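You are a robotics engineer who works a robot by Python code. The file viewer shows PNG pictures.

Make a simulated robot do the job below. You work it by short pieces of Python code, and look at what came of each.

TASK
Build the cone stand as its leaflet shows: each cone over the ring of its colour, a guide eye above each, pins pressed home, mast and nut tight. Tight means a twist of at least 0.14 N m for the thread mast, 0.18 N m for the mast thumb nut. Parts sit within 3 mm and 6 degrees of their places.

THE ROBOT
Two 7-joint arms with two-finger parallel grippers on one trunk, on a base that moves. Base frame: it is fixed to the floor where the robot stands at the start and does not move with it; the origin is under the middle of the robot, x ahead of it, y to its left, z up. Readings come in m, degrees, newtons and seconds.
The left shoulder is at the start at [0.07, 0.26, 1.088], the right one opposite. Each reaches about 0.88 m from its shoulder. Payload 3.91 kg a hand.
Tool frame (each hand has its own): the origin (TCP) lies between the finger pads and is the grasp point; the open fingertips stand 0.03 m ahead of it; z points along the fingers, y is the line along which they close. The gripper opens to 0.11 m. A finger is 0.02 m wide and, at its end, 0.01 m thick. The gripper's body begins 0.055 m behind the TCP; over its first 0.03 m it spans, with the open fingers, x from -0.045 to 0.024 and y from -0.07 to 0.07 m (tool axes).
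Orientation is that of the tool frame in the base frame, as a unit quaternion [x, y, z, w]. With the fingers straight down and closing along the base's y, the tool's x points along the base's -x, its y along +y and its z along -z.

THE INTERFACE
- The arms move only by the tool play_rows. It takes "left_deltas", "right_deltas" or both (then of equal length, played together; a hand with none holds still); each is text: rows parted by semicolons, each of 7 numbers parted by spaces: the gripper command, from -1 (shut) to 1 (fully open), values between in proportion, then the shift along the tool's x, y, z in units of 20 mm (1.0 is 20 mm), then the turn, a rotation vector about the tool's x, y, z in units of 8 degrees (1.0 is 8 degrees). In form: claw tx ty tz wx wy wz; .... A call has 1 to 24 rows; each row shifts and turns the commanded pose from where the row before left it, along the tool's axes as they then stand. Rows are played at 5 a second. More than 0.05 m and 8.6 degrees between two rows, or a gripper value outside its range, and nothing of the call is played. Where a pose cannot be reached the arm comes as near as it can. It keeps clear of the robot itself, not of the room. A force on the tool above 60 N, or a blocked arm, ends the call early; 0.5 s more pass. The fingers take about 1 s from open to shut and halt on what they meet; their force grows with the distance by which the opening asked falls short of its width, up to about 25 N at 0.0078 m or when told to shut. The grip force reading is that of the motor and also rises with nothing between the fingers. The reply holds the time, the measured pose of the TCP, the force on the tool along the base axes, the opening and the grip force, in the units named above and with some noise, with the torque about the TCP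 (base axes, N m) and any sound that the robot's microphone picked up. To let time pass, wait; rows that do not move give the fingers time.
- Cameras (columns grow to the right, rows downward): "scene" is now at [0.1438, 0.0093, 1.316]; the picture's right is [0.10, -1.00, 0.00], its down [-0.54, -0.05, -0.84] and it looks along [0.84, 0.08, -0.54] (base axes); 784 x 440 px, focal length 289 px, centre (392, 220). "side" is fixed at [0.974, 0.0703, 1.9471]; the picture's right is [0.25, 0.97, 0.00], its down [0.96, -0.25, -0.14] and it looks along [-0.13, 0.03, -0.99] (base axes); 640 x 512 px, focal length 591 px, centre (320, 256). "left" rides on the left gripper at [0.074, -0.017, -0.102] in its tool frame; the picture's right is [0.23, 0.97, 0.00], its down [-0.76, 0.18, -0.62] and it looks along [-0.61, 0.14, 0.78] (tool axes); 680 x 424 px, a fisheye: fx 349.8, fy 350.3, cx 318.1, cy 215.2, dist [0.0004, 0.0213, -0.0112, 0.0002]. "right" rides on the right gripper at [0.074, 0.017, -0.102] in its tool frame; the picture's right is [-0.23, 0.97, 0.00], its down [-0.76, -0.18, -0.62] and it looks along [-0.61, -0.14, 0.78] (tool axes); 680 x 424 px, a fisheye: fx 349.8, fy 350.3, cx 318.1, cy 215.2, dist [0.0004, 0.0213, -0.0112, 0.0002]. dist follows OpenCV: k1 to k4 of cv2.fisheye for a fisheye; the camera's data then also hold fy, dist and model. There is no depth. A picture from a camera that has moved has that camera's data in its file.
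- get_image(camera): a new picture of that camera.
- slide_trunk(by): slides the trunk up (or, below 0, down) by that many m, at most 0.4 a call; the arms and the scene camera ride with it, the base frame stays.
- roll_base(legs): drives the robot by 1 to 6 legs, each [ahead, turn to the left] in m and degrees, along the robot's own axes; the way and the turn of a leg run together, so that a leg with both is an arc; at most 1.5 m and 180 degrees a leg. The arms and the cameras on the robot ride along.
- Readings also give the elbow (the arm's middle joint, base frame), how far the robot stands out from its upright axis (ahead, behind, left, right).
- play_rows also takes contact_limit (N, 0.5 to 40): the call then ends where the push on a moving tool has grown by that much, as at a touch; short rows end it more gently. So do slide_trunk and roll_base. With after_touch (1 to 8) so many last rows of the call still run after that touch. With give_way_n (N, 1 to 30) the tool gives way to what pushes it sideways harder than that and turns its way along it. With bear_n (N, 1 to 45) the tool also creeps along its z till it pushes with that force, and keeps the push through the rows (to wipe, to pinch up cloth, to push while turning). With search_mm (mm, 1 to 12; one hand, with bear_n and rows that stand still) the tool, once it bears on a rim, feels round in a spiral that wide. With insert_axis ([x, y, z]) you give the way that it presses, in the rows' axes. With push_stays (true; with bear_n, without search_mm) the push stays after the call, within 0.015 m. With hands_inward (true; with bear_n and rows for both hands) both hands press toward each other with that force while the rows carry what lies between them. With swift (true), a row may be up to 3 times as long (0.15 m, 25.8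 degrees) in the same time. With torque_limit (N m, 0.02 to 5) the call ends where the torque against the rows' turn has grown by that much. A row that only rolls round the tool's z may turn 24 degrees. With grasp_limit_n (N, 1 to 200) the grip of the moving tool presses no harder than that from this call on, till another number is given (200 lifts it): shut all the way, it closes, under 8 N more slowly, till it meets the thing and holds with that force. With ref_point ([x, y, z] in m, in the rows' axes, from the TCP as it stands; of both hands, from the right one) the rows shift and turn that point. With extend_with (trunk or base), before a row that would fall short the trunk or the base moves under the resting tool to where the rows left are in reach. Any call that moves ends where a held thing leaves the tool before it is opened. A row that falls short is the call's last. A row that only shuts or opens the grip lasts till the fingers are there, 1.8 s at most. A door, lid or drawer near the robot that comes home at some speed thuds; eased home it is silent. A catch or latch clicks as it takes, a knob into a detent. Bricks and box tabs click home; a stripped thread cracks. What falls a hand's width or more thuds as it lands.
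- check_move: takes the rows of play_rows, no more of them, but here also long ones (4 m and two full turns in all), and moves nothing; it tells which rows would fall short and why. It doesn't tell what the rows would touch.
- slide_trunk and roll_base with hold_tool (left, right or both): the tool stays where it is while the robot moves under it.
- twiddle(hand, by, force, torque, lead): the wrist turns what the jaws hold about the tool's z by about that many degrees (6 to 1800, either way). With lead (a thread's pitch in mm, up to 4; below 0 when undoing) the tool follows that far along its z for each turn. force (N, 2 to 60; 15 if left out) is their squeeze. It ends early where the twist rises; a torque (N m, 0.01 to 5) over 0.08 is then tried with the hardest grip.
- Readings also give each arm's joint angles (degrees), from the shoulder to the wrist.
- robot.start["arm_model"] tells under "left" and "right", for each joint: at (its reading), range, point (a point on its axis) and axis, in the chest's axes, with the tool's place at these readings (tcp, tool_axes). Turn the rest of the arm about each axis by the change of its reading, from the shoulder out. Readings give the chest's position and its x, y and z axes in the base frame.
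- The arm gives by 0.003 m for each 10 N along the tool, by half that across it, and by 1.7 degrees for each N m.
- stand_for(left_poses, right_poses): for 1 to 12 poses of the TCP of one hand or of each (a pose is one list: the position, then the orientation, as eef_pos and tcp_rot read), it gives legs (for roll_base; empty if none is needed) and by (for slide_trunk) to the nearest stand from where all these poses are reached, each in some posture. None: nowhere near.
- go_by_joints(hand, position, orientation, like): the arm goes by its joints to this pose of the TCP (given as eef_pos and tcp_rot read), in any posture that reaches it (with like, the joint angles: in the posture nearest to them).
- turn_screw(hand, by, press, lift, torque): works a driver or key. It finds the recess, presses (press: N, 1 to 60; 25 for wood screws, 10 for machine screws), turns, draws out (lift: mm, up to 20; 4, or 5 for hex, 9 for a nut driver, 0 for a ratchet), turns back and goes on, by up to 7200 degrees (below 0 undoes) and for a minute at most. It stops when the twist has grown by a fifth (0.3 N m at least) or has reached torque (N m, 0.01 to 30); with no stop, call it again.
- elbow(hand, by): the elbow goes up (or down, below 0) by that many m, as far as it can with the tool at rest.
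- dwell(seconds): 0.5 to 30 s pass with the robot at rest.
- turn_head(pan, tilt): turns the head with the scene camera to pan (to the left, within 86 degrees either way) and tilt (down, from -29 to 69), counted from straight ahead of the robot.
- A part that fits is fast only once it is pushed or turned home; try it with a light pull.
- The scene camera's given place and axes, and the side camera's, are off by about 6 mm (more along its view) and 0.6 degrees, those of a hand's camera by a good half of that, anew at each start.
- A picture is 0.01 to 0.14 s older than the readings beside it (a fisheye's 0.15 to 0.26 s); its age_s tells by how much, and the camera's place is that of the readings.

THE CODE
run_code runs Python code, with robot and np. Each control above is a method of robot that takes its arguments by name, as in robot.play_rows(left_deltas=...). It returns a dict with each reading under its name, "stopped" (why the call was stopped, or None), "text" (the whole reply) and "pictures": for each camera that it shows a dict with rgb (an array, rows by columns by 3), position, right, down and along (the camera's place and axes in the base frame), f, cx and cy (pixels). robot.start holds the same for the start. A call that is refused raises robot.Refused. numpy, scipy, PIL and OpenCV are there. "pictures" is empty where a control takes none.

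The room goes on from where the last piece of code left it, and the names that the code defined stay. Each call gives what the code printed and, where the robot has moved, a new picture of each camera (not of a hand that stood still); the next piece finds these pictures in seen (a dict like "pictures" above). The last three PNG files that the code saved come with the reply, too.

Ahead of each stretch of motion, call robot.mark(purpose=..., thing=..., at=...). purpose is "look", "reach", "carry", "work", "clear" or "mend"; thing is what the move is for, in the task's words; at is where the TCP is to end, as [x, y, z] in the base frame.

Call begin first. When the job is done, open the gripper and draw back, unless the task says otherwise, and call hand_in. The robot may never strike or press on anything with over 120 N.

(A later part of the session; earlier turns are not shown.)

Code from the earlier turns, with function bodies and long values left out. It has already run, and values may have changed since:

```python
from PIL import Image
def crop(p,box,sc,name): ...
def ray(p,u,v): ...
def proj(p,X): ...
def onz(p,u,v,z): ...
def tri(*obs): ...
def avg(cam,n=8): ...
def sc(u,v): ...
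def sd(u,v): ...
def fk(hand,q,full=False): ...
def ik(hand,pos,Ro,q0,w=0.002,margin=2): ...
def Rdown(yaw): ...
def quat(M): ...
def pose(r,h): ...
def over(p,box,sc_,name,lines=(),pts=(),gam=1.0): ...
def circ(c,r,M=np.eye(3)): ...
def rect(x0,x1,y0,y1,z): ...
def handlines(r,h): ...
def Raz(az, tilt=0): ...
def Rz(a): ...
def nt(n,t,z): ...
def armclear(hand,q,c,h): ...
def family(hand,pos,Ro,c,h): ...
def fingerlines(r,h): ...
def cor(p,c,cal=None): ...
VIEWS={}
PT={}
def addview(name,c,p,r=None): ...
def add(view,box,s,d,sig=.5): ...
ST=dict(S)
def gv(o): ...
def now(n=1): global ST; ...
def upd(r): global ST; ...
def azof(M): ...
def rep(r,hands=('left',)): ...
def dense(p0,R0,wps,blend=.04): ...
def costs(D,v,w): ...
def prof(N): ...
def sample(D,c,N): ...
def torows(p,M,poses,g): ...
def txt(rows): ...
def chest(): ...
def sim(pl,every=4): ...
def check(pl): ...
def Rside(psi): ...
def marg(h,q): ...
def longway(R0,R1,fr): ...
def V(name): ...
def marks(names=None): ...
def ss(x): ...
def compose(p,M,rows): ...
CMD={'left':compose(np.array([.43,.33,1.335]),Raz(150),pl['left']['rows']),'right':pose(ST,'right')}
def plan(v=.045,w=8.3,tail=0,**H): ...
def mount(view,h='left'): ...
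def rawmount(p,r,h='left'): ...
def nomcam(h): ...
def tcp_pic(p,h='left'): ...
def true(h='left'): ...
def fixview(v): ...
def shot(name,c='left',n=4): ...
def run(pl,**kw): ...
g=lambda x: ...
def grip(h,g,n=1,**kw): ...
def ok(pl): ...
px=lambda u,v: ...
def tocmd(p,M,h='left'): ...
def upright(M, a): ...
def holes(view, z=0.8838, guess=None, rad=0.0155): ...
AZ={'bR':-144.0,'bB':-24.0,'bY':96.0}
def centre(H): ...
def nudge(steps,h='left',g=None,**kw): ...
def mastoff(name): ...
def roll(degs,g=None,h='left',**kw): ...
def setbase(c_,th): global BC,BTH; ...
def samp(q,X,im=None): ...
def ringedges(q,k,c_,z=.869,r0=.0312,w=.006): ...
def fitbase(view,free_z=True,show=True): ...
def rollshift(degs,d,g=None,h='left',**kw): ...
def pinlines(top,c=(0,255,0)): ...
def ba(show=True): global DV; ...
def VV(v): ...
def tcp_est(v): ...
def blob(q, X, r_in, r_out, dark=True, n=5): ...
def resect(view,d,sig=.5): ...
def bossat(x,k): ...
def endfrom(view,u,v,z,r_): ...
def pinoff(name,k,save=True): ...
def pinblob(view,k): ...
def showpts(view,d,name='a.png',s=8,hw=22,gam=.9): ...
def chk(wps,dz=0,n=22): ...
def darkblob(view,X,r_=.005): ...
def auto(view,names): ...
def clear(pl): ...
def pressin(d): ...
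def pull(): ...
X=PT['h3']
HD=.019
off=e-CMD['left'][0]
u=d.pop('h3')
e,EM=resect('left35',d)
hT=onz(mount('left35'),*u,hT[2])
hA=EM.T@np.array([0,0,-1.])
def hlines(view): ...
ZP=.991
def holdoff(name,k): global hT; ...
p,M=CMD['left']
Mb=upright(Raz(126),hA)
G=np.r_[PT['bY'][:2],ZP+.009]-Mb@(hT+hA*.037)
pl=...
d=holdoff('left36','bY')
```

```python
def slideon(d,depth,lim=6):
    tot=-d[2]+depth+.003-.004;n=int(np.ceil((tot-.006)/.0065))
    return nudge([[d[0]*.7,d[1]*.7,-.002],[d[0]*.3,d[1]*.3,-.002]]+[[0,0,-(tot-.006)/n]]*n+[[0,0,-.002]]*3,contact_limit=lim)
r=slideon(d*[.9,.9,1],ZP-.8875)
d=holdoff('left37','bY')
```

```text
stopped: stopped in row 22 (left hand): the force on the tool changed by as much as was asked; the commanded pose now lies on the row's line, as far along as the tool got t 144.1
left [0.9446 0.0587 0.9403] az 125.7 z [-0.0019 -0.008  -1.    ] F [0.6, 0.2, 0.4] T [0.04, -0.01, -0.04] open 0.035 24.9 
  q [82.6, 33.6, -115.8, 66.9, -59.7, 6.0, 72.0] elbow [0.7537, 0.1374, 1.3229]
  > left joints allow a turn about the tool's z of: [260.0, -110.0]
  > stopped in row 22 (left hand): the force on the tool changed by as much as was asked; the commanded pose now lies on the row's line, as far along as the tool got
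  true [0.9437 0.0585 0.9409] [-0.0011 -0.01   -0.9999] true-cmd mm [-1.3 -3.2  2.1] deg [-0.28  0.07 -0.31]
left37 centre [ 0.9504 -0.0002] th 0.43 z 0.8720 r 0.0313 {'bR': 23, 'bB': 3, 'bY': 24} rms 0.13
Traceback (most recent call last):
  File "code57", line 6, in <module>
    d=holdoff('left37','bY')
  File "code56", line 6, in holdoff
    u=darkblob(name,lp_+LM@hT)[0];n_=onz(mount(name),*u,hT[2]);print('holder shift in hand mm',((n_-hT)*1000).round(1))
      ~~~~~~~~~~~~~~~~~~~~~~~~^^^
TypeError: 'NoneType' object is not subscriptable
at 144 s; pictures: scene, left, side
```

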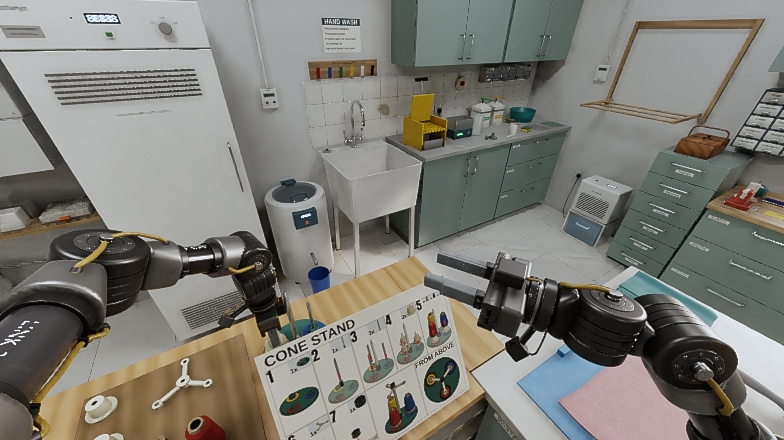

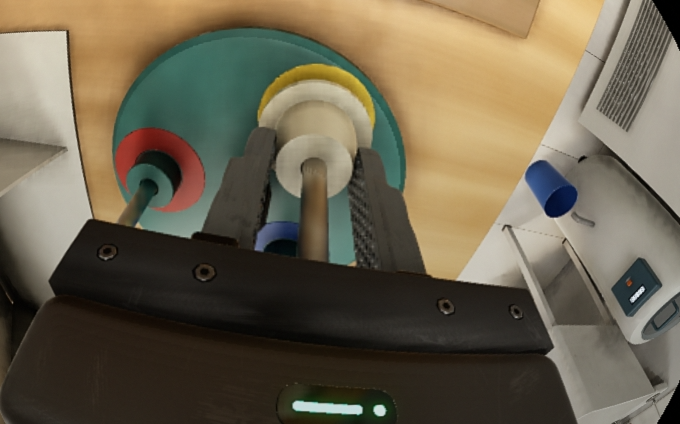

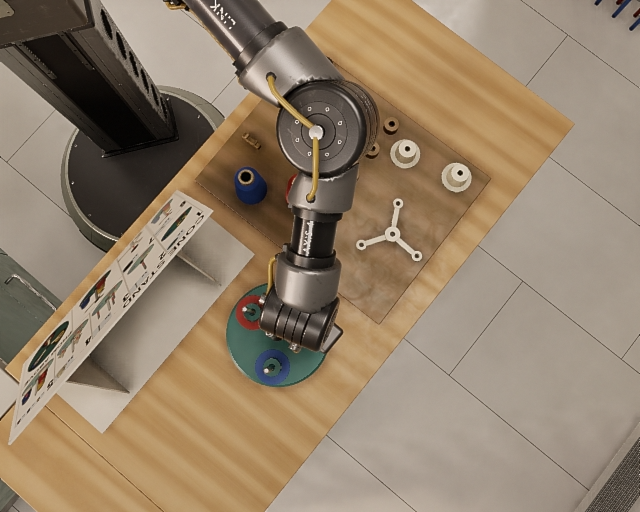

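```python
def pickholder(k,az,va,vb,others):
    global hT,hA
    X=PT[k];shot(va);d=auto(va,[k]+others);add(va,(0,0),1,d,.4);e,EM=resect(va,d);off=e-CMD['left'][0];print(off);assert np.abs(off).max()<.006
    run(plan(v=.015,left=dict(wps=[(X+[0,0,HD]-off,Raz(az))])))
    grip('left',-1,2);assert .032<ST['left_opening']<.038
    shot(vb);d=auto(vb,[k]+others);u=d.pop(k);e,EM=resect(vb,d) if d else true()
    hT=EM.T@(X-e);hT=onz(mount(vb),*u,hT[2]);hA=EM.T@np.array([0,0,-1.]);print(hT,hA)
    over(V(vb),(230,70,400,210),5,'b.png',hlines(vb))
def visible(k,p,M):
    t=mount('left35');u=proj(t,M.T@(PT[k]-p));return 20<u[0]<640 and 15<u[1]<205+u[0]*.12 and not(190<u[0]<440 and u[1]>110)
robot.mark(purpose='clear',thing='cone holder',at=[.944,.06,1.04])
r=grip('left',gv(.052));shot('left38');p,M=CMD['left'];X=PT['h2']
Image.fromarray(np.hstack([over(V(v),(240,50,400,210),4,None) for v in ('left37','left38')])).save('a.png')
robot.mark(purpose='reach',thing='cone holder',at=(X+[0,0,HD]).tolist())
pl=plan(tail=1,left=dict(wps=[([p[0],p[1],1.047],M,.02),([X[0],X[1],1.0],None,.04),(X+[0,0,.05],Raz(85))]))
assert ok(pl);r=run(pl)
oth=[k for k in ('h1','eye1','eye2','eye3','hub') if visible(k,X+[0,0,.05],Raz(85)) and visible(k,X+[0,0,HD],Raz(85))];print(oth)
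pickholder('h2',85,'left39','left40',oth)
```

```text
stopped: None t 144.9
left [0.9447 0.0586 0.9401] az 125.7 z [-0.0019 -0.008  -1.    ] F [0.6, 0.7, 1.6] T [-0.03, 0.02, -0.01] open 0.0519 0.1 
  q [82.6, 33.6, -115.9, 66.9, -59.6, 6.0, 72.0] elbow [0.7537, 0.1374, 1.3229]
  > left_mean force: [0.07, -0.06, 0.52]
  > right_mean force: [-0.19, -0.05, 0.07]
  > left joints allow a turn about the tool's z of: [260.0, -110.0]
stopped: None t 148.2
left [0.6833 0.3067 0.9477] az 84.9 z [ 0.0013 -0.0015 -1.    ] F [-0.4, 0.5, 0.0] T [0.01, -0.02, 0.03] open 0.0519 0.1 
  q [88.7, 82.9, -126.0, 95.2, -52.9, -3.3, 6.2] elbow [0.4998, 0.3254, 1.3519]
  > left joints allow a turn about the tool's z of: [180.0, -160.0]
  true [0.6826 0.3095 0.9473] [ 0.0002  0.0005 -1.    ] true-cmd mm [ 1.1 -2.1 -2.6] deg [ 0.03 -0.01 -0.09]
['eye1', 'eye3', 'hub']
h2 [312.7 132.5] r 5.3; eye1 [443.9 190.1] r 4.2; eye3 [563.8 201.1] r 4.2; hub [498.3 234.2] r 4.7; 
left39 [-0.09  0.92  1.21 -0.02 -0.04 -0.09] res [ 0.   0.4 -0.  -0.3 -0.4 -0.2  0.3  0.1]
[ 0.0011 -0.0036 -0.003 ]
stopped: None t 149.6
left [0.6804 0.3123 0.9223] az 84.9 z [-0.0015 -0.0013 -1.    ] F [1.3, 0.2, 0.2] T [0.02, -0.01, 0.02] open 0.0519 0.0 
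  q [84.1, 80.8, -127.3, 91.9, -47.1, -2.3, 5.6] elbow [0.5077, 0.3225, 1.3483]
  > left joints allow a turn about the tool's z of: [180.0, -170.0]
  true [0.6803 0.3135 0.9221] [-0.0021  0.0003 -1.    ] true-cmd mm [-0.2 -1.8  0.2] deg [ 0.02  0.12 -0.05]
stopped: None t 150.6
left [0.6806 0.3126 0.9222] az 84.9 z [-0.0015 -0.0013 -1.    ] F [-0.7, -0.9, 0.9] T [-0.01, 0.02, 0.05] open 0.0345 24.8 
  q [84.0, 80.7, -127.2, 91.7, -47.0, -2.1, 5.6] elbow [0.5099, 0.3203, 1.3495]
  > left_mean force: [0.09, -0.02, 0.39]
  > right_mean force: [-0.18, 0.1, 0.15]
  > left joints allow a turn about the tool's z of: [180.0, -170.0]
h2 [312.2 171.5] r 5.4; eye1 [455.6 223.6] r 4.2; eye3 [578.9 229.9] r 4.2; hub [510.2 265.8] r 4.6; 
left40 [-0.13 -0.67  0.28  0.02 -0.03 -0.01] res [-0.  -0.3 -0.4 -0.   0.3  0.2]
[-0.0022  0.0001  0.0214] [-0.0002  0.0031  1.    ]
at 151 s; pictures: scene, left, side, a.png, b.png
```

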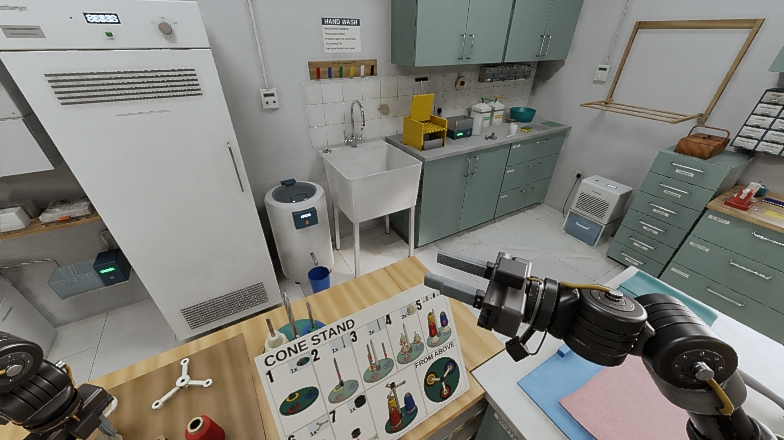

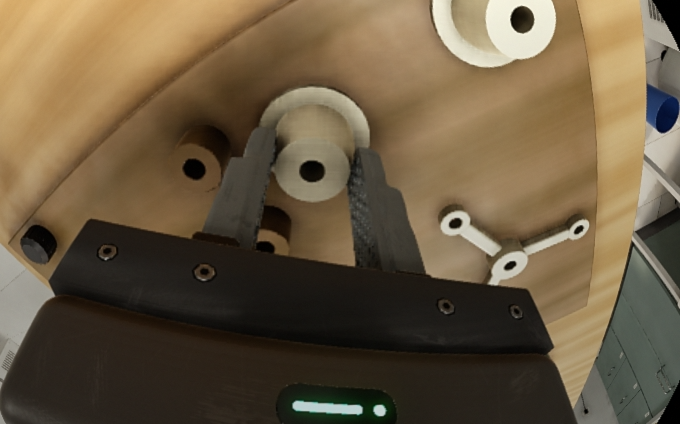

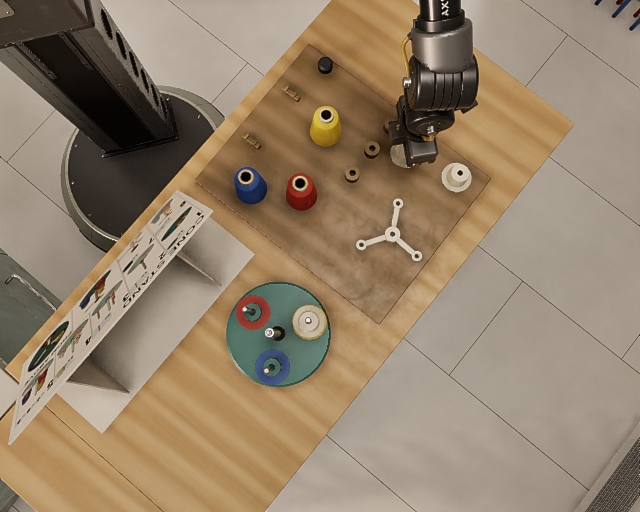

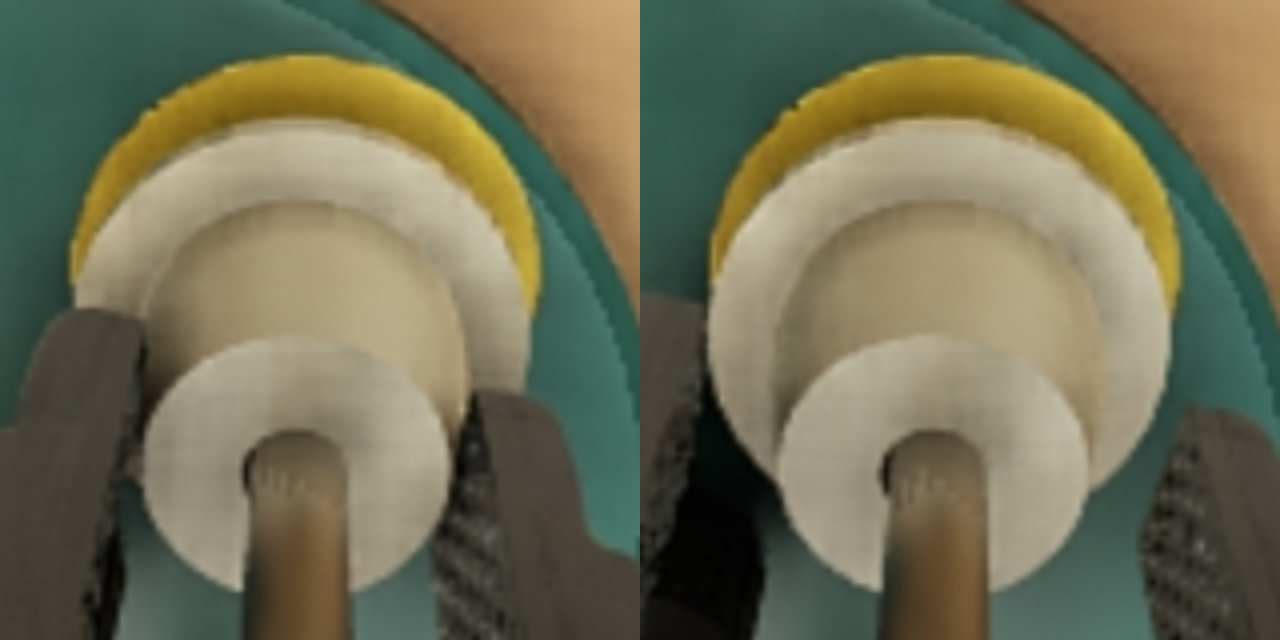

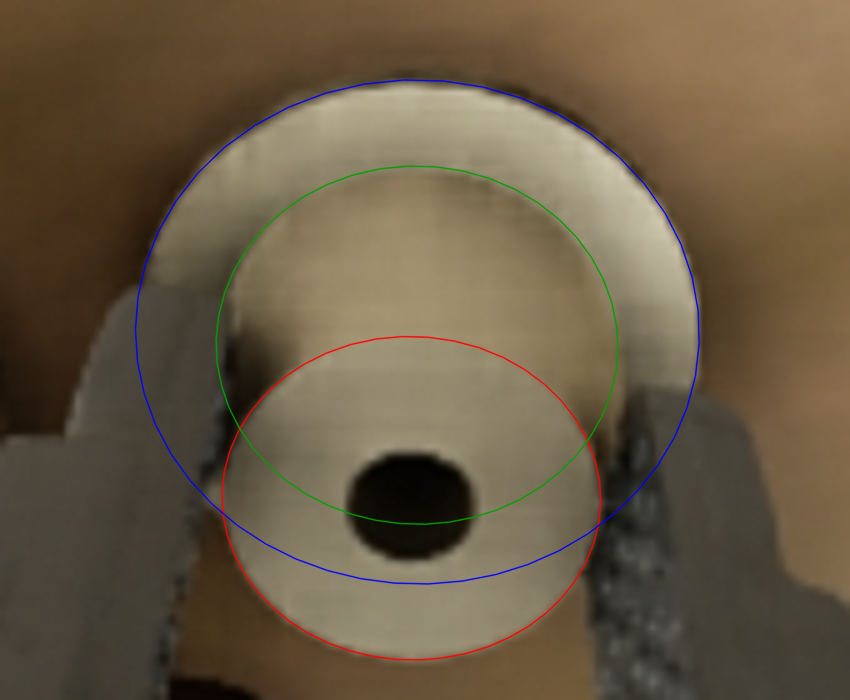

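```python
p,M=CMD['left'];Mb=upright(Raz(63),hA);G=np.r_[PT['bR'][:2],ZP+.007]-Mb@(hT+hA*.037)
robot.mark(purpose='carry',thing='cone holder',at=[G[0],G[1],.943])
pl=plan(tail=1,left=dict(wps=[(p+[0,0,.05],M,.03),([.855,.065,1.076],None,.05),([G[0],G[1],1.075],Mb,.015),(G,Mb)]))
assert clear(pl)>.095 and ok(pl);r=run(pl)
d=holdoff('left41','bR')
clear(plan(left=dict(wps=[(G-[0,0,.115],Mb)])))
```

```text
arm axis to leaflet 0.13 q end [  90.   34. -102.   92.  -79.   -0.   31.]
stopped: None t 153.8
left [ 0.8999 -0.0311  1.0545] az 62.8 z [ 0.0028 -0.0007 -1.    ] F [0.1, 0.7, -0.1] T [0.02, -0.03, 0.01] open 0.0345 25.2 
  q [98.0, 32.9, -116.4, 94.8, -67.5, 4.8, 34.4] elbow [0.7593, 0.1342, 1.4097]
  > left joints allow a turn about the tool's z of: [210.0, -140.0]
  true [ 0.9006 -0.03    1.056 ] [ 0.0009 -0.0015 -1.    ] true-cmd mm [-1.8  3.  -0.4] deg [-0.17 -0.2  -0.09]
left41 centre [0.9496 0.0006] th 0.11 z 0.8694 r 0.0313 {'bR': 49, 'bB': 27, 'bY': 0} rms 0.21
holder shift in hand mm [-0.   0.1  0. ]
off mm [ 1.3 -2.6 -9.3]
arm axis to leaflet 0.111 q end [  87.   28. -123.   84.  -55.    1.   30.]
at 154 s; pictures: scene, right, left, side, a.png
```

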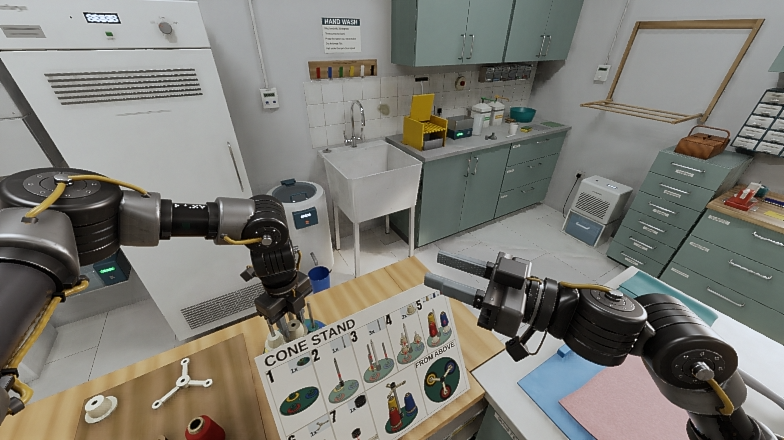

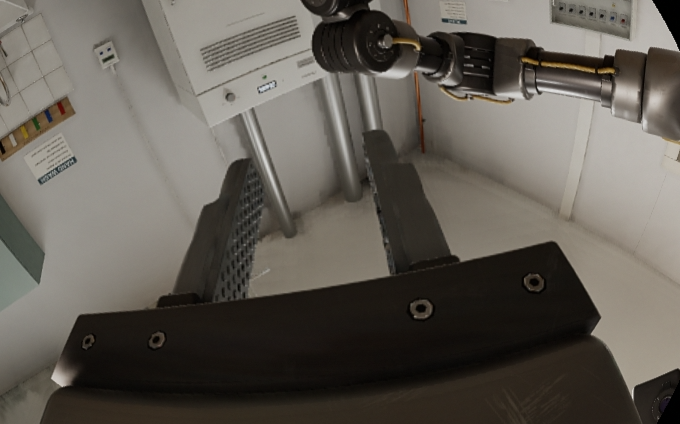

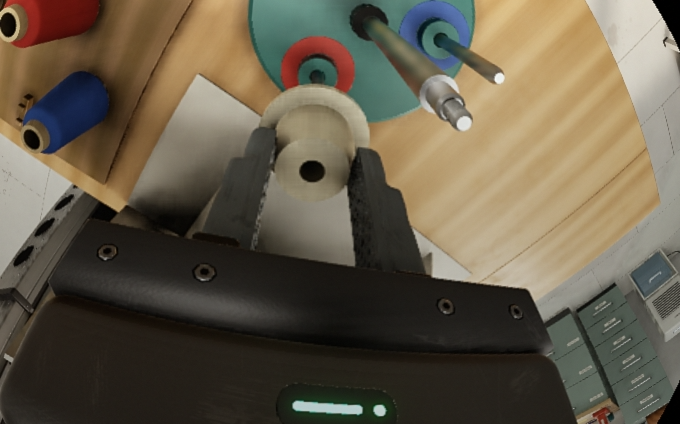

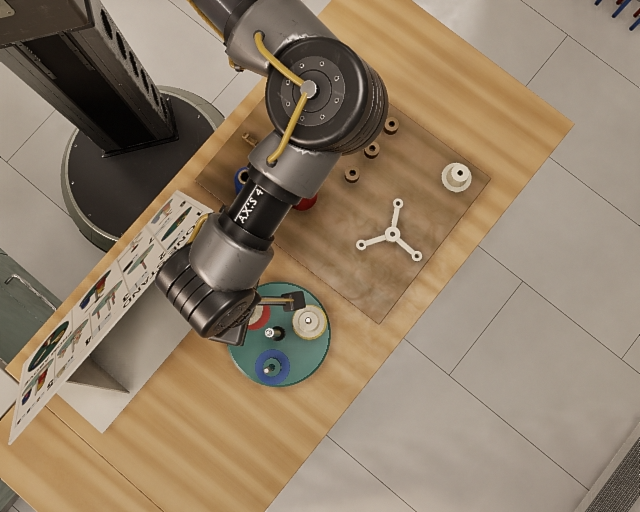

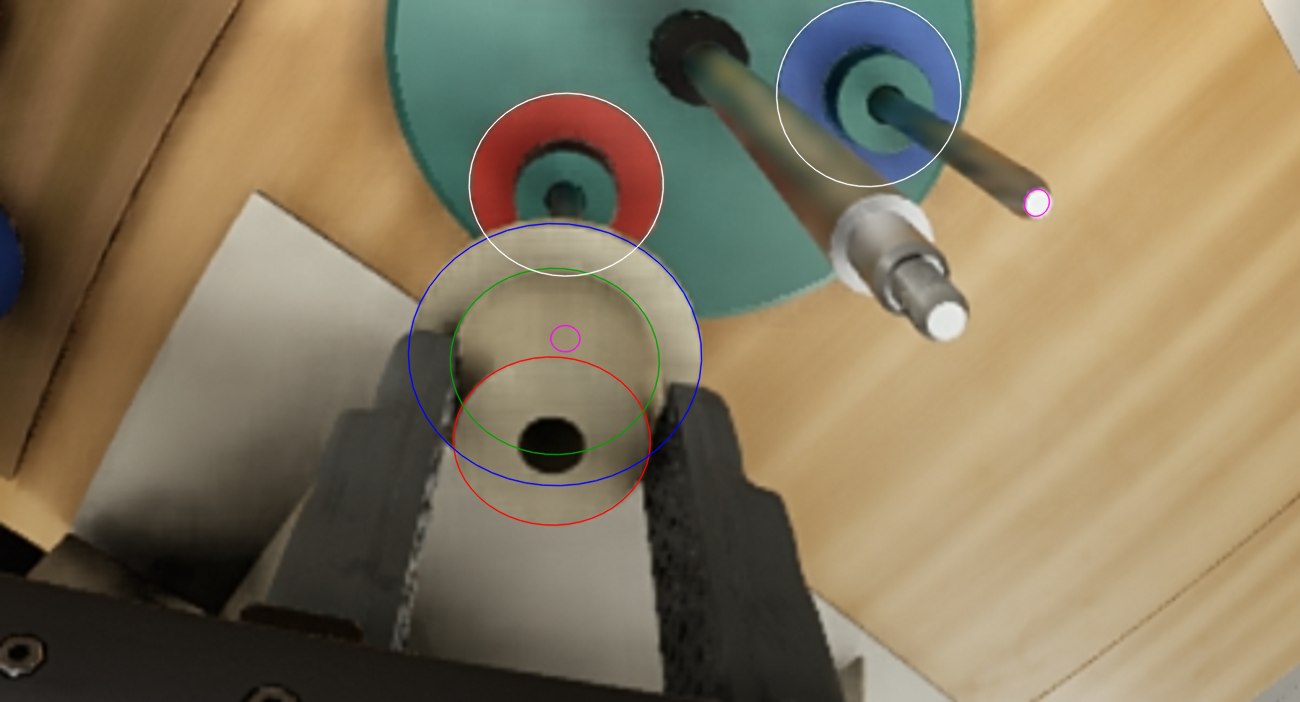

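```python
r=slideon(d*[.9,.9,1],ZP-.8865)
shot('left42');print('holder top z',ST['left_eef_pos'][2]-hT[2],true()[0][2]-hT[2])
```

```text
stopped: stopped in row 17 (left hand): the force on the tool changed by as much as was asked; the commanded pose now lies on the row's line, as far along as the tool got t 158.3
left [ 0.9026 -0.036   0.97  ] az 62.9 z [-0.0004  0.0045 -1.    ] F [-0.6, 2.5, -2.2] T [0.07, 0.01, -0.03] open 0.0345 24.6 
  q [88.0, 30.0, -117.7, 86.9, -61.4, -0.4, 30.3] elbow [0.7665, 0.1195, 1.3483]
  > left joints allow a turn about the tool's z of: [210.0, -150.0]
  > stopped in row 17 (left hand): the force on the tool changed by as much as was asked; the commanded pose now lies on the row's line, as far along as the tool got
  true [ 0.9028 -0.0339  0.9694] [-0.0007  0.0046 -1.    ] true-cmd mm [-0.8  1.5 29.7] deg [ 0.18 -0.11 -0.05]
holder top z 0.948616547599413 0.947990860867885
at 158 s; pictures: scene, left, side
```

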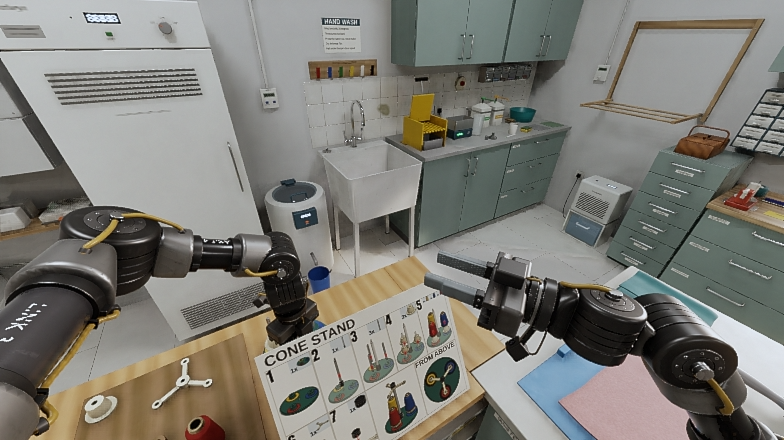

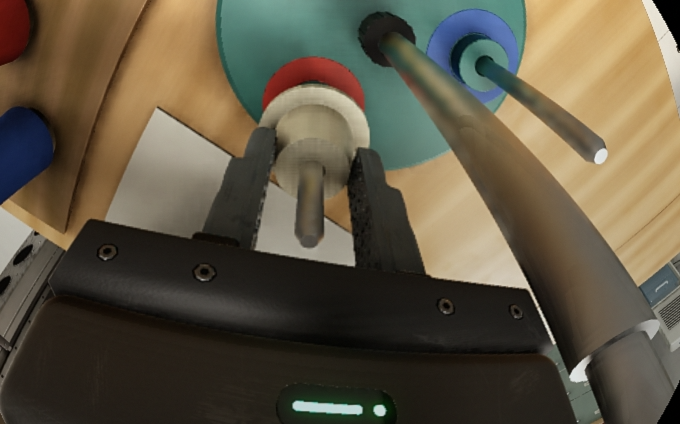

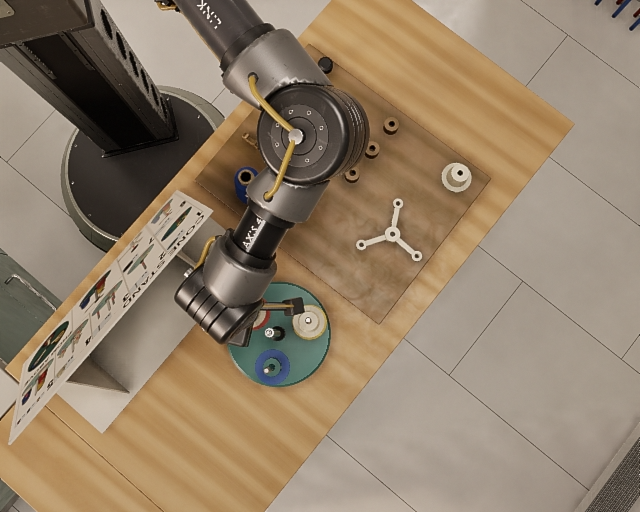

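```python
r=nudge([[-.0005,.0014,-.001]]+[[-.0001,.0002,-.0057]]*4+[[0,0,-.002]]*5,contact_limit=8)
shot('left43');print('holder top z',ST['left_eef_pos'][2]-hT[2],true()[0][2]-hT[2])
```

```text
stopped: stopped in row 10 (left hand): the force on the tool changed by as much as was asked; the commanded pose now lies on the row's line, as far along as the tool got t 160.9
left [ 0.9019 -0.0339  0.9435] az 62.8 z [ 0.  0. -1.] F [-0.2, -0.2, -0.5] T [0.0, 0.01, 0.0] open 0.0345 24.5 
  q [84.8, 29.4, -118.0, 83.8, -59.2, -1.4, 28.3] elbow [0.7668, 0.1134, 1.3315]
  > left joints allow a turn about the tool's z of: [210.0, -150.0]
  > stopped in row 10 (left hand): the force on the tool changed by as much as was asked; the commanded pose now lies on the row's line, as far along as the tool got
  true [ 0.9024 -0.0327  0.9436] [ 0.0003  0.0012 -1.    ] true-cmd mm [ 0.5 -1.   8. ] deg [-0.19 -0.06 -0.07]
holder top z 0.9221165475994131 0.9222201378196853
at 161 s; pictures: scene, right, left, side
```

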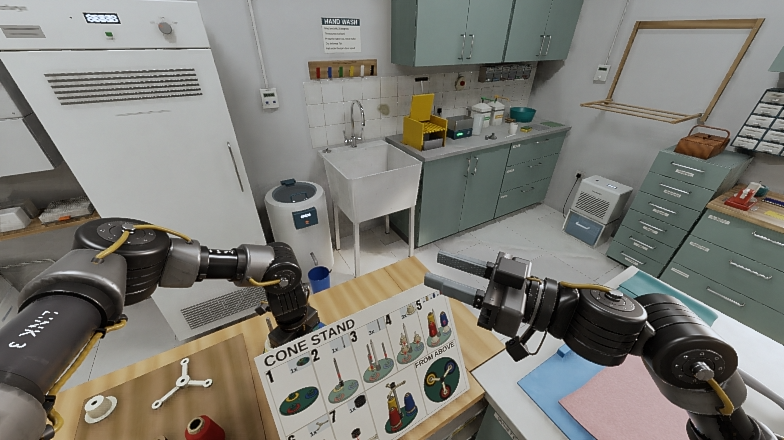

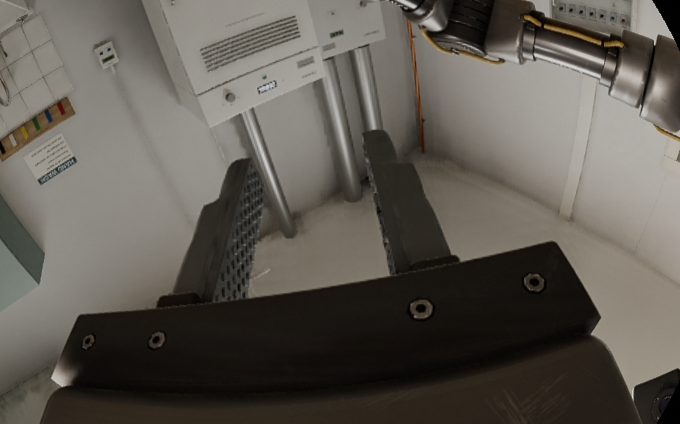

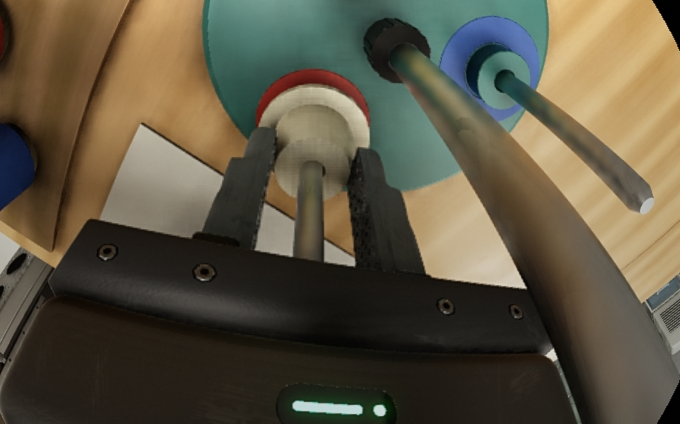

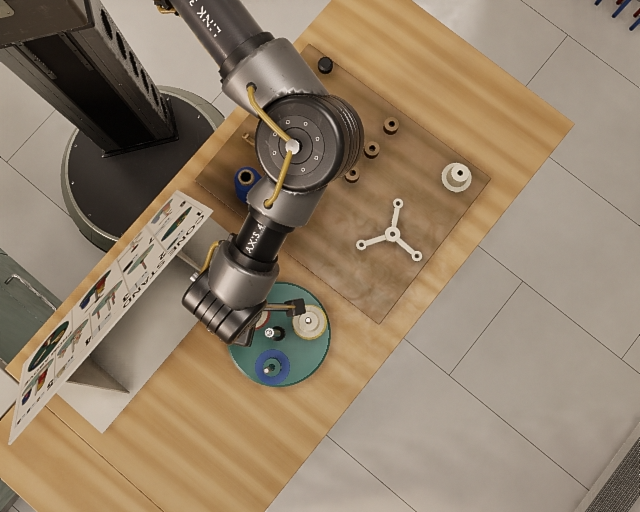

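```python
robot.mark(purpose='clear',thing='cone holder',at=[.902,-.034,1.05])
r=grip('left',gv(.050));p,M=CMD['left'];X=PT['h1']
robot.mark(purpose='reach',thing='cone holder',at=(X+[0,0,HD]).tolist())
pl=plan(tail=1,left=dict(wps=[([p[0],p[1],1.052],M,.02),([.86,.05,1.05],None,.04),([X[0],X[1],1.0],None,.04),(X+[0,0,.05],Raz(45))]))
assert ok(pl);r=run(pl)
oth=[k for k in ('eye1','eye2','eye3','hub') if visible(k,X+[0,0,.05],Raz(45)) and visible(k,X+[0,0,HD],Raz(45))];print(oth)
HD=.018
pickholder('h1',45,'left44','left45',oth)
```

```text
stopped: None t 161.8
left [ 0.902  -0.034   0.9434] az 62.8 z [ 0.0007  0.0028 -1.    ] F [0.4, -0.1, 0.0] T [-0.01, 0.01, 0.0] open 0.0503 0.1 
  q [84.8, 29.3, -118.0, 83.8, -59.2, -1.5, 28.3] elbow [0.7668, 0.1134, 1.3315]
  > left_mean force: [-0.04, 0.01, 0.26]
  > right_mean force: [0.09, 0.45, -0.33]
  > left joints allow a turn about the tool's z of: [210.0, -150.0]
stopped: None t 165.6
left [0.7488 0.3921 0.9479] az 45.3 z [-0.0008  0.0018 -1.    ] F [0.9, -0.3, -0.1] T [-0.03, 0.01, -0.02] open 0.0503 0.0 
  q [84.5, 71.6, -125.3, 64.9, -51.8, 14.3, -45.9] elbow [0.5669, 0.3068, 1.3448]
  > left joints allow a turn about the tool's z of: [130.0, -230.0]
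  true [0.748  0.3948 0.9485] [-0.0016  0.001  -1.    ] true-cmd mm [-1.3  2.3 -1.4] deg [0.06 0.09 0.24]
['eye3', 'hub']
h1 [315.3 138.8] r 5.4; eye3 [554.8 171.3] r 4.3; hub [506.9 236.6] r 4.7; 
left44 [ 1.55  0.57  1.28 -0.05  0.01  0.  ] res [ 0.3  0.1 -0.6  0.1  0.3 -0. ]
[-0.0007  0.0003 -0.002 ]
stopped: None t 167.0
left [0.748  0.3902 0.921 ] az 45.3 z [-0.0008  0.0018 -1.    ] F [-0.6, 0.8, 0.2] T [0.03, 0.02, 0.02] open 0.0503 0.0 
  q [79.0, 69.4, -124.7, 62.5, -47.1, 15.4, -44.3] elbow [0.5774, 0.2992, 1.3324]
  > left joints allow a turn about the tool's z of: [130.0, -230.0]
  true [0.7483 0.3911 0.9202] [-0.0007  0.0006 -1.    ] true-cmd mm [-1.7 -1.1  0.3] deg [0.03 0.04 0.31]
stopped: None t 168.0
left [0.7495 0.3913 0.9209] az 45.3 z [ 0.  0. -1.] F [-0.6, 0.1, -0.6] T [-0.01, -0.01, 0.0] open 0.0343 24.9 
  q [79.1, 69.4, -124.7, 62.3, -47.2, 15.6, -44.4] elbow [0.5774, 0.2992, 1.3324]
  > left_mean force: [-0.27, 0.05, 0.1]
  > right_mean force: [-0.11, 0.1, 0.22]
  > left joints allow a turn about the tool's z of: [130.0, -230.0]
h1 [314.4 165. ] r 5.5; eye3 [574.3 192.3] r 4.2; hub [520.4 261.6] r 4.7; 
left45 [ 0.51  0.78  0.2  -0.06  0.03  0.01] res [-0.4  0.2  0.5 -0. ]
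[0.0015 0.0002 0.0206] [-0.0003 -0.0002  1.    ]
at 168 s; pictures: scene, left, side, b.png
```

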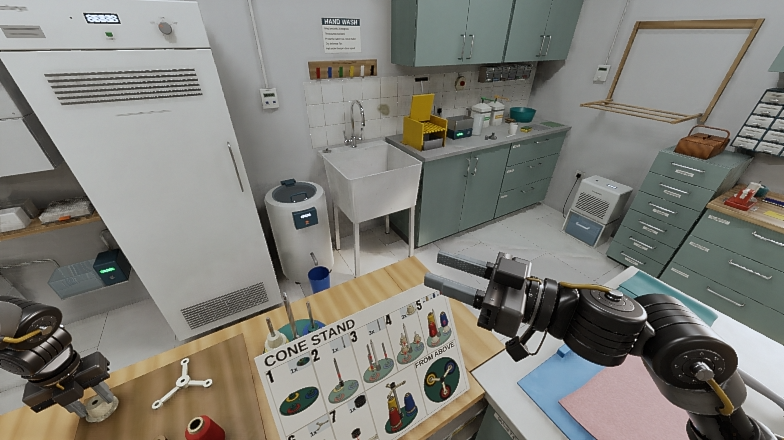

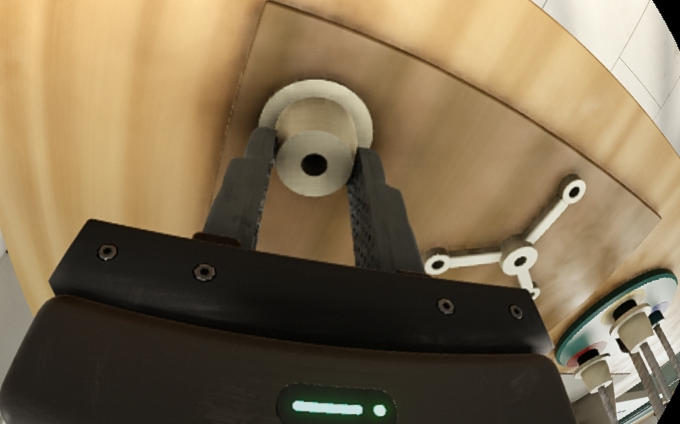

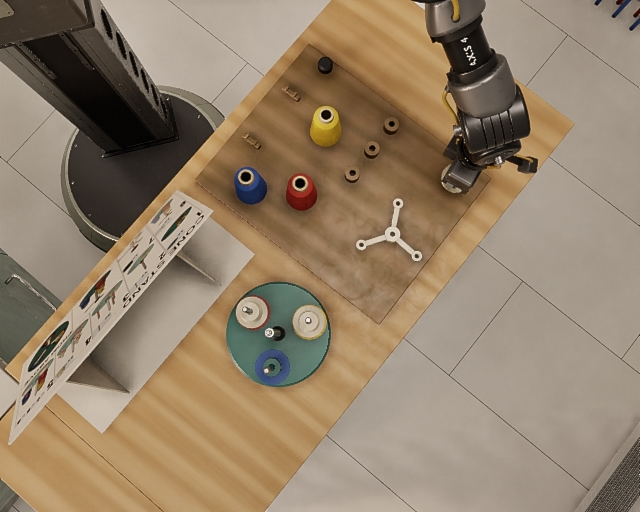

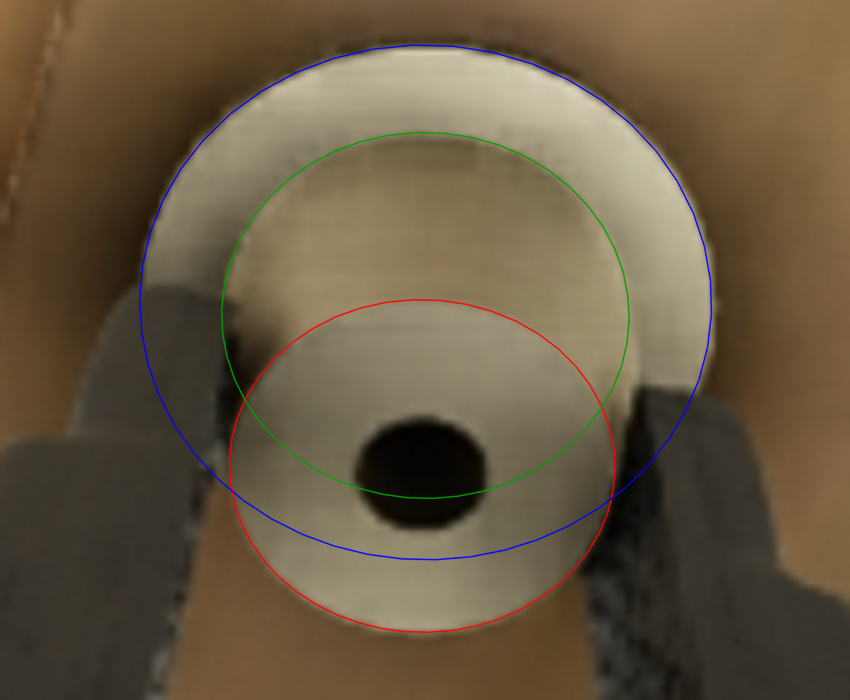

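```python
p,M=CMD['left'];Mb=upright(Raz(6),hA);G=np.r_[PT['bB'][:2],ZP+.007]-Mb@(hT+hA*.037)
robot.mark(purpose='carry',thing='cone holder',at=[G[0],G[1],.943])
pl=plan(tail=1,left=dict(wps=[(p+[0,0,.05],M,.03),([.985,.10,1.078],None,.05),([1.008,.015,1.076],Mb,.02),([G[0],G[1],1.073],Mb,.012),(G,Mb)]))
assert ok(pl);r=run(pl)
d=holdoff('left46','bB')
```

```text
stopped: None t 171.9
left [ 1.0035 -0.0238  1.0569] az 6.2 z [-0.0038 -0.0042 -1.    ] F [0.5, 0.2, -0.2] T [-0.02, 0.03, 0.03] open 0.0343 25.4 
  q [93.9, 20.9, -116.1, 58.8, -70.4, 16.0, -44.0] elbow [0.7896, 0.0631, 1.3875]
  > left joints allow a turn about the tool's z of: [140.0, -220.0]
  true [ 1.0041 -0.0224  1.0567] [-0.0038 -0.0032 -1.    ] true-cmd mm [0.9 1.6 1. ] deg [-0.18  0.24  0.23]
left46 centre [ 0.9496 -0.0001] th 0.39 z 0.8723 r 0.0314 {'bR': 0, 'bB': 37, 'bY': 23} rms 0.26
Traceback (most recent call last):
  File "code63", line 6, in <module>
    d=holdoff('left46','bB')
  File "code56", line 6, in holdoff
    u=darkblob(name,lp_+LM@hT)[0];n_=onz(mount(name),*u,hT[2]);print('holder shift in hand mm',((n_-hT)*1000).round(1))
      ~~~~~~~~~~~~~~~~~~~~~~~~^^^
TypeError: 'NoneType' object is not subscriptable
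at 172 s; pictures: scene, right, left, side
```

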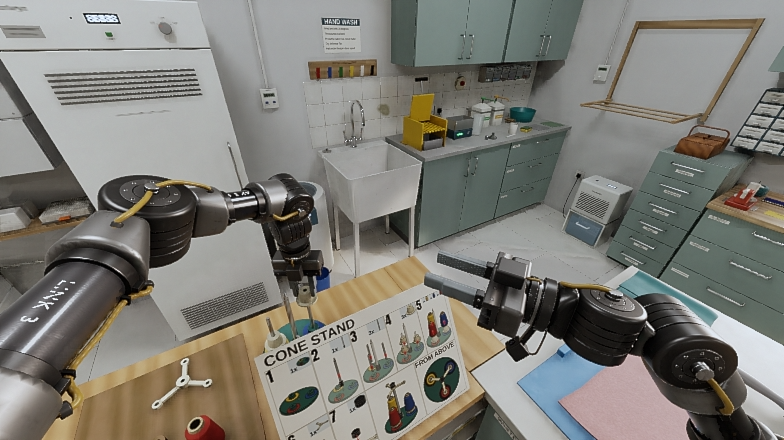

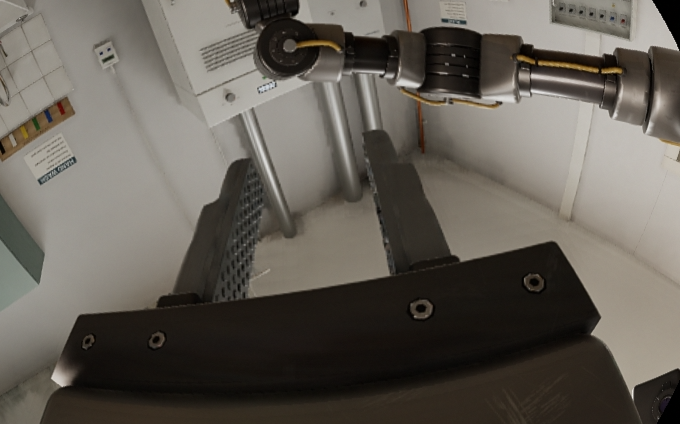

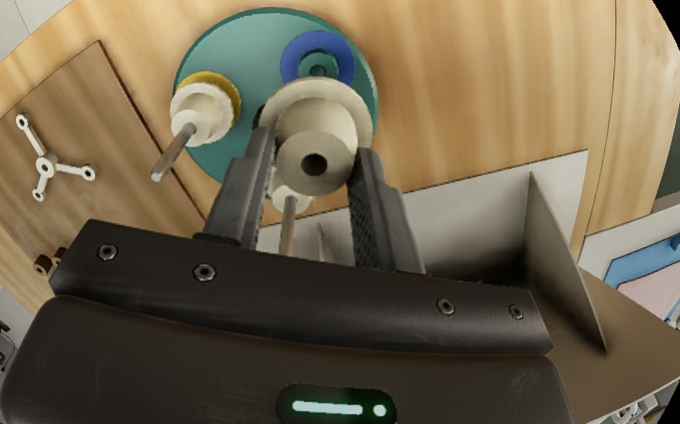

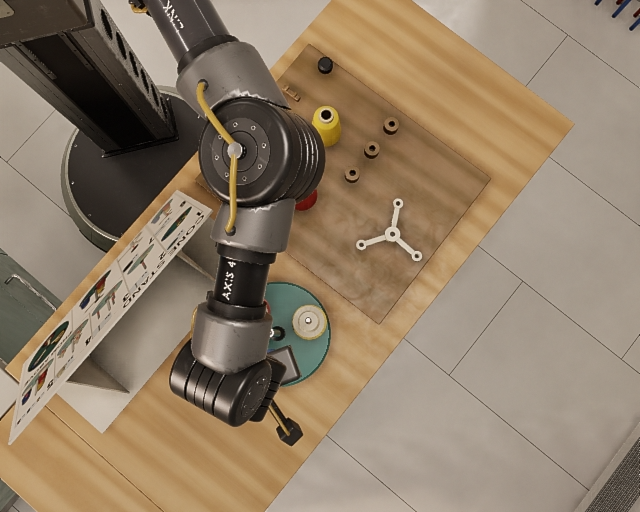

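```python
def holdoff(name,k):
    shot(name);x=fitbase(name);lp_,LM=true();B=bossat(x,k);B[2]=x[3]+(ZP-.872)
    w=lp_+LM@(hT+hA*.037);print('off mm',((B-w)*1000).round(1))
    L=hlines(name)+[(circ(np.r_[bossat(x,kk)[:2],x[3]],.0314),(255,255,255)) for kk in AZ]+[(circ(np.r_[bossat(x,kk)[:2],B[2]],.003),(255,0,255)) for kk in AZ]
    over(V(name),(130,0,430,270),3.5,'a.png',L);return B-w
d=holdoff('left46','bB')
# size up the cones from earlier pictures
def conelines(X,M=np.eye(3),a=np.array([0,0,-1.])):
    return [(circ(X+a*z,r_,M),c_) for z,r_,c_ in ((0,.013,(0,255,0)),(0,.009,(0,255,0)),(.008,.0135,(0,255,255)),(.015,.0225,(0,0,255)),(.088,.0285,(255,0,255)),(.098,.0235,(255,255,255)))]
a=over(VV('left18'),(375,110,475,235),6,None,conelines(PT['red']),gam=.7);b=over(VV('left29'),(112,88,217,213),6,None,conelines(PT['yel']),gam=.8)
Image.fromarray(np.hstack([a,b])).save('b.png')
a=over(VV('right0'),(555,170,640,255),7,None,conelines(PT['yel']),gam=.7);b=over(VV('scene0'),(305,225,365,285),9.917,None,conelines(PT['yel']),gam=.8)
Image.fromarray(np.hstack([a,b[:595]])).save('c.png')
```

```text
left46 centre [ 0.9495 -0.0001] th 0.38 z 0.8723 r 0.0314 {'bR': 0, 'bB': 36, 'bY': 23} rms 0.26
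off mm [-0.9 -1.5 -7.8]
at 172 s; pictures: a.png, b.png, c.png
```

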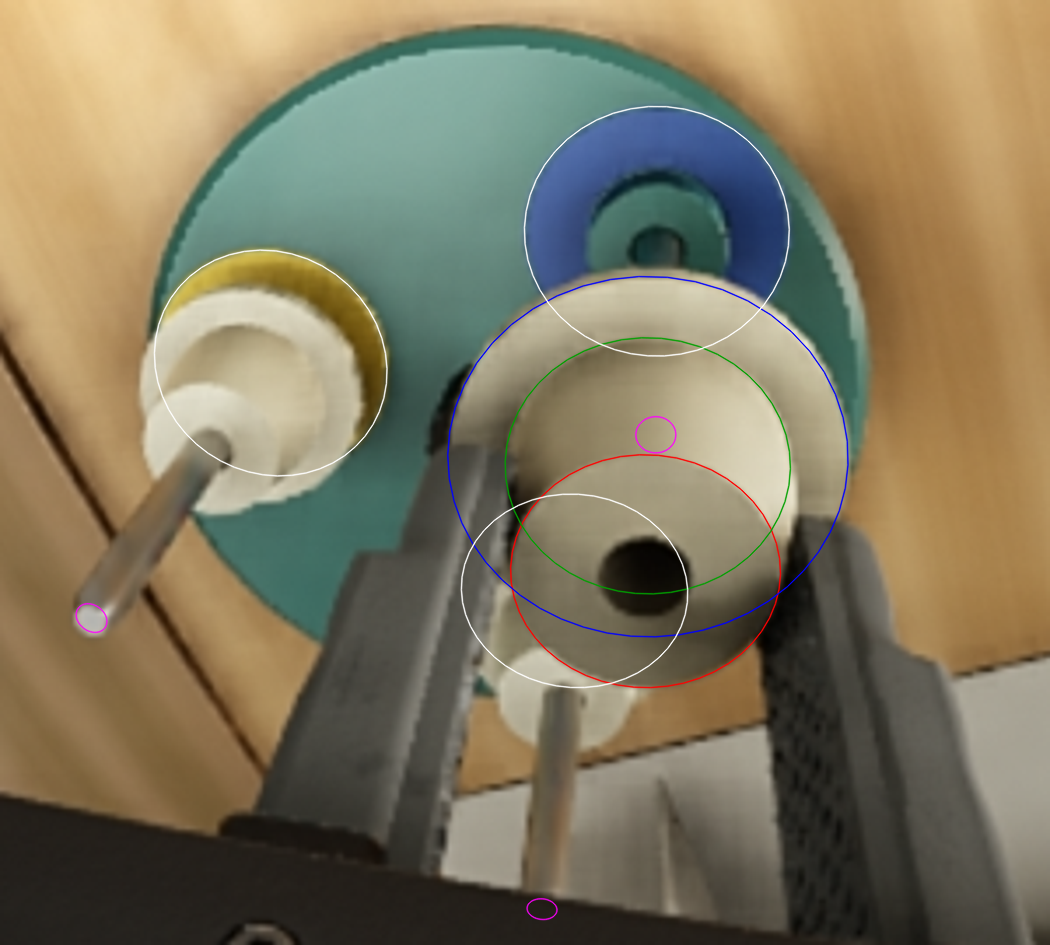

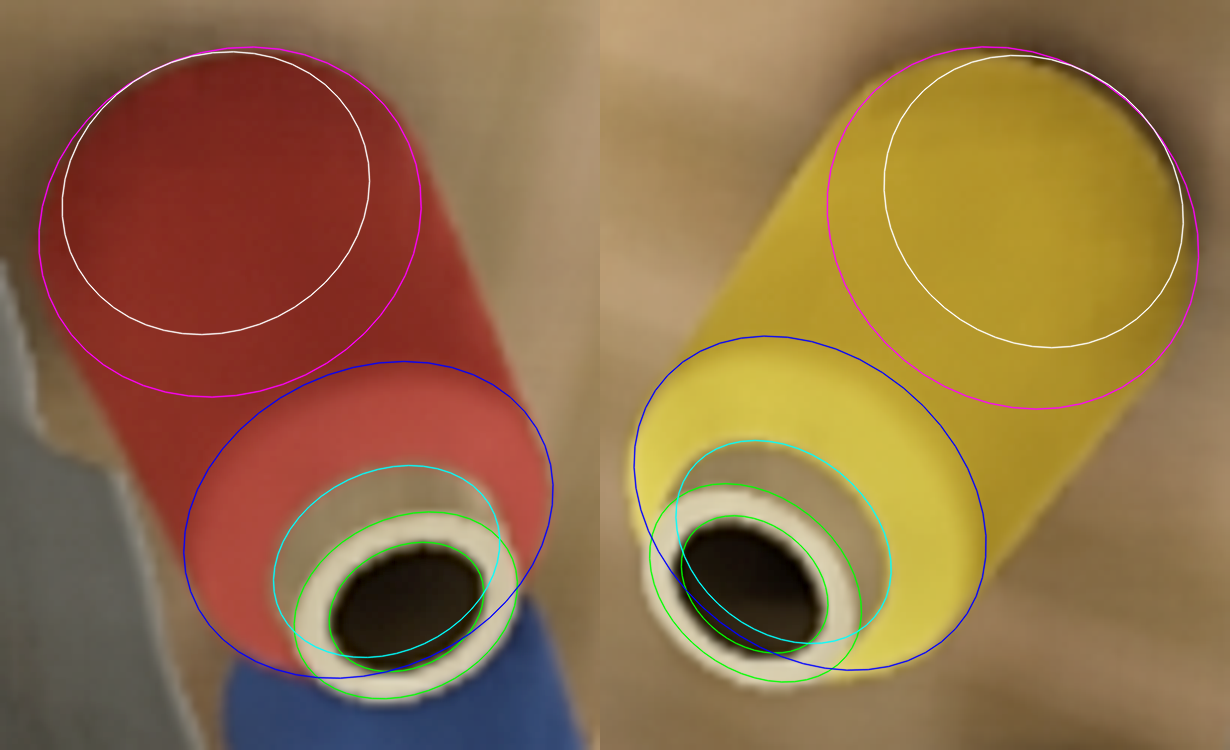

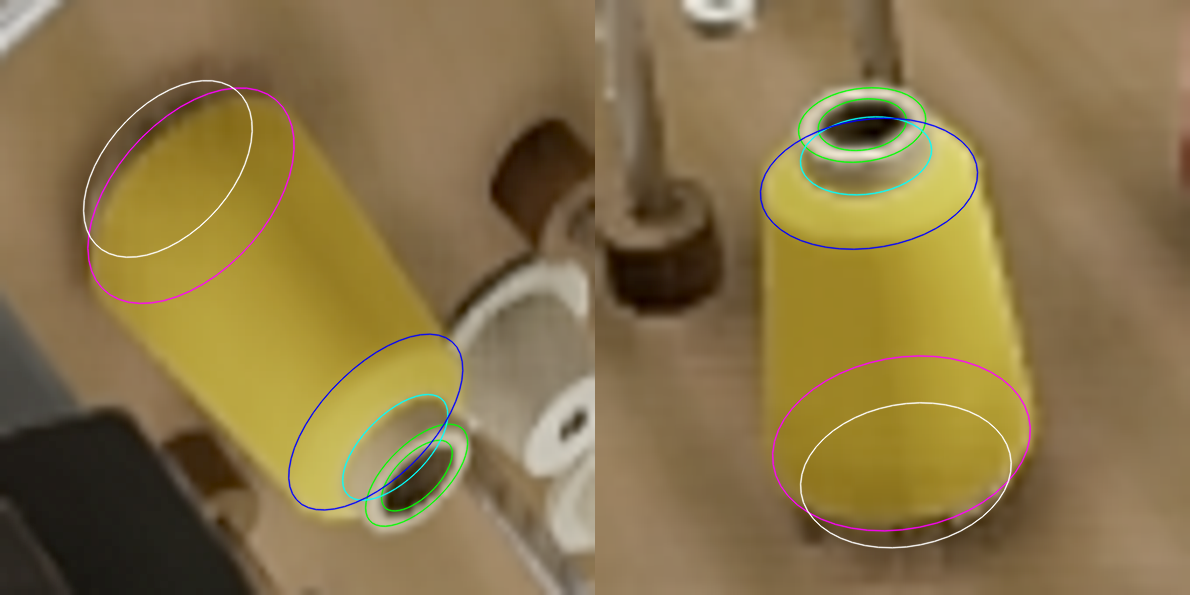

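```python
r=slideon(d*[.8,.7,1],ZP-.8845,lim=9)
shot('left47');print('holder top z',ST['left_eef_pos'][2]-hT[2],true()[0][2]-hT[2])
```

```text
stopped: None t 177.4
left [ 1.0017 -0.0254  0.9414] az 6.2 z [-0.0021  0.0019 -1.    ] F [0.3, 2.9, 5.6] T [0.16, 0.01, -0.04] open 0.034 24.7 
  q [81.6, 15.5, -119.4, 45.2, -61.2, 15.4, -47.8] elbow [0.7915, 0.0322, 1.3059]
  > left joints allow a turn about the tool's z of: [140.0, -260.0]
  true [ 1.0018 -0.0246  0.9424] [-0.0015  0.0018 -1.    ] true-cmd mm [-0.7  0.4  4. ] deg [0.11 0.1  0.24]
holder top z 0.9207854637454697 0.9217488624333517
at 177 s; pictures: scene, left, side
```

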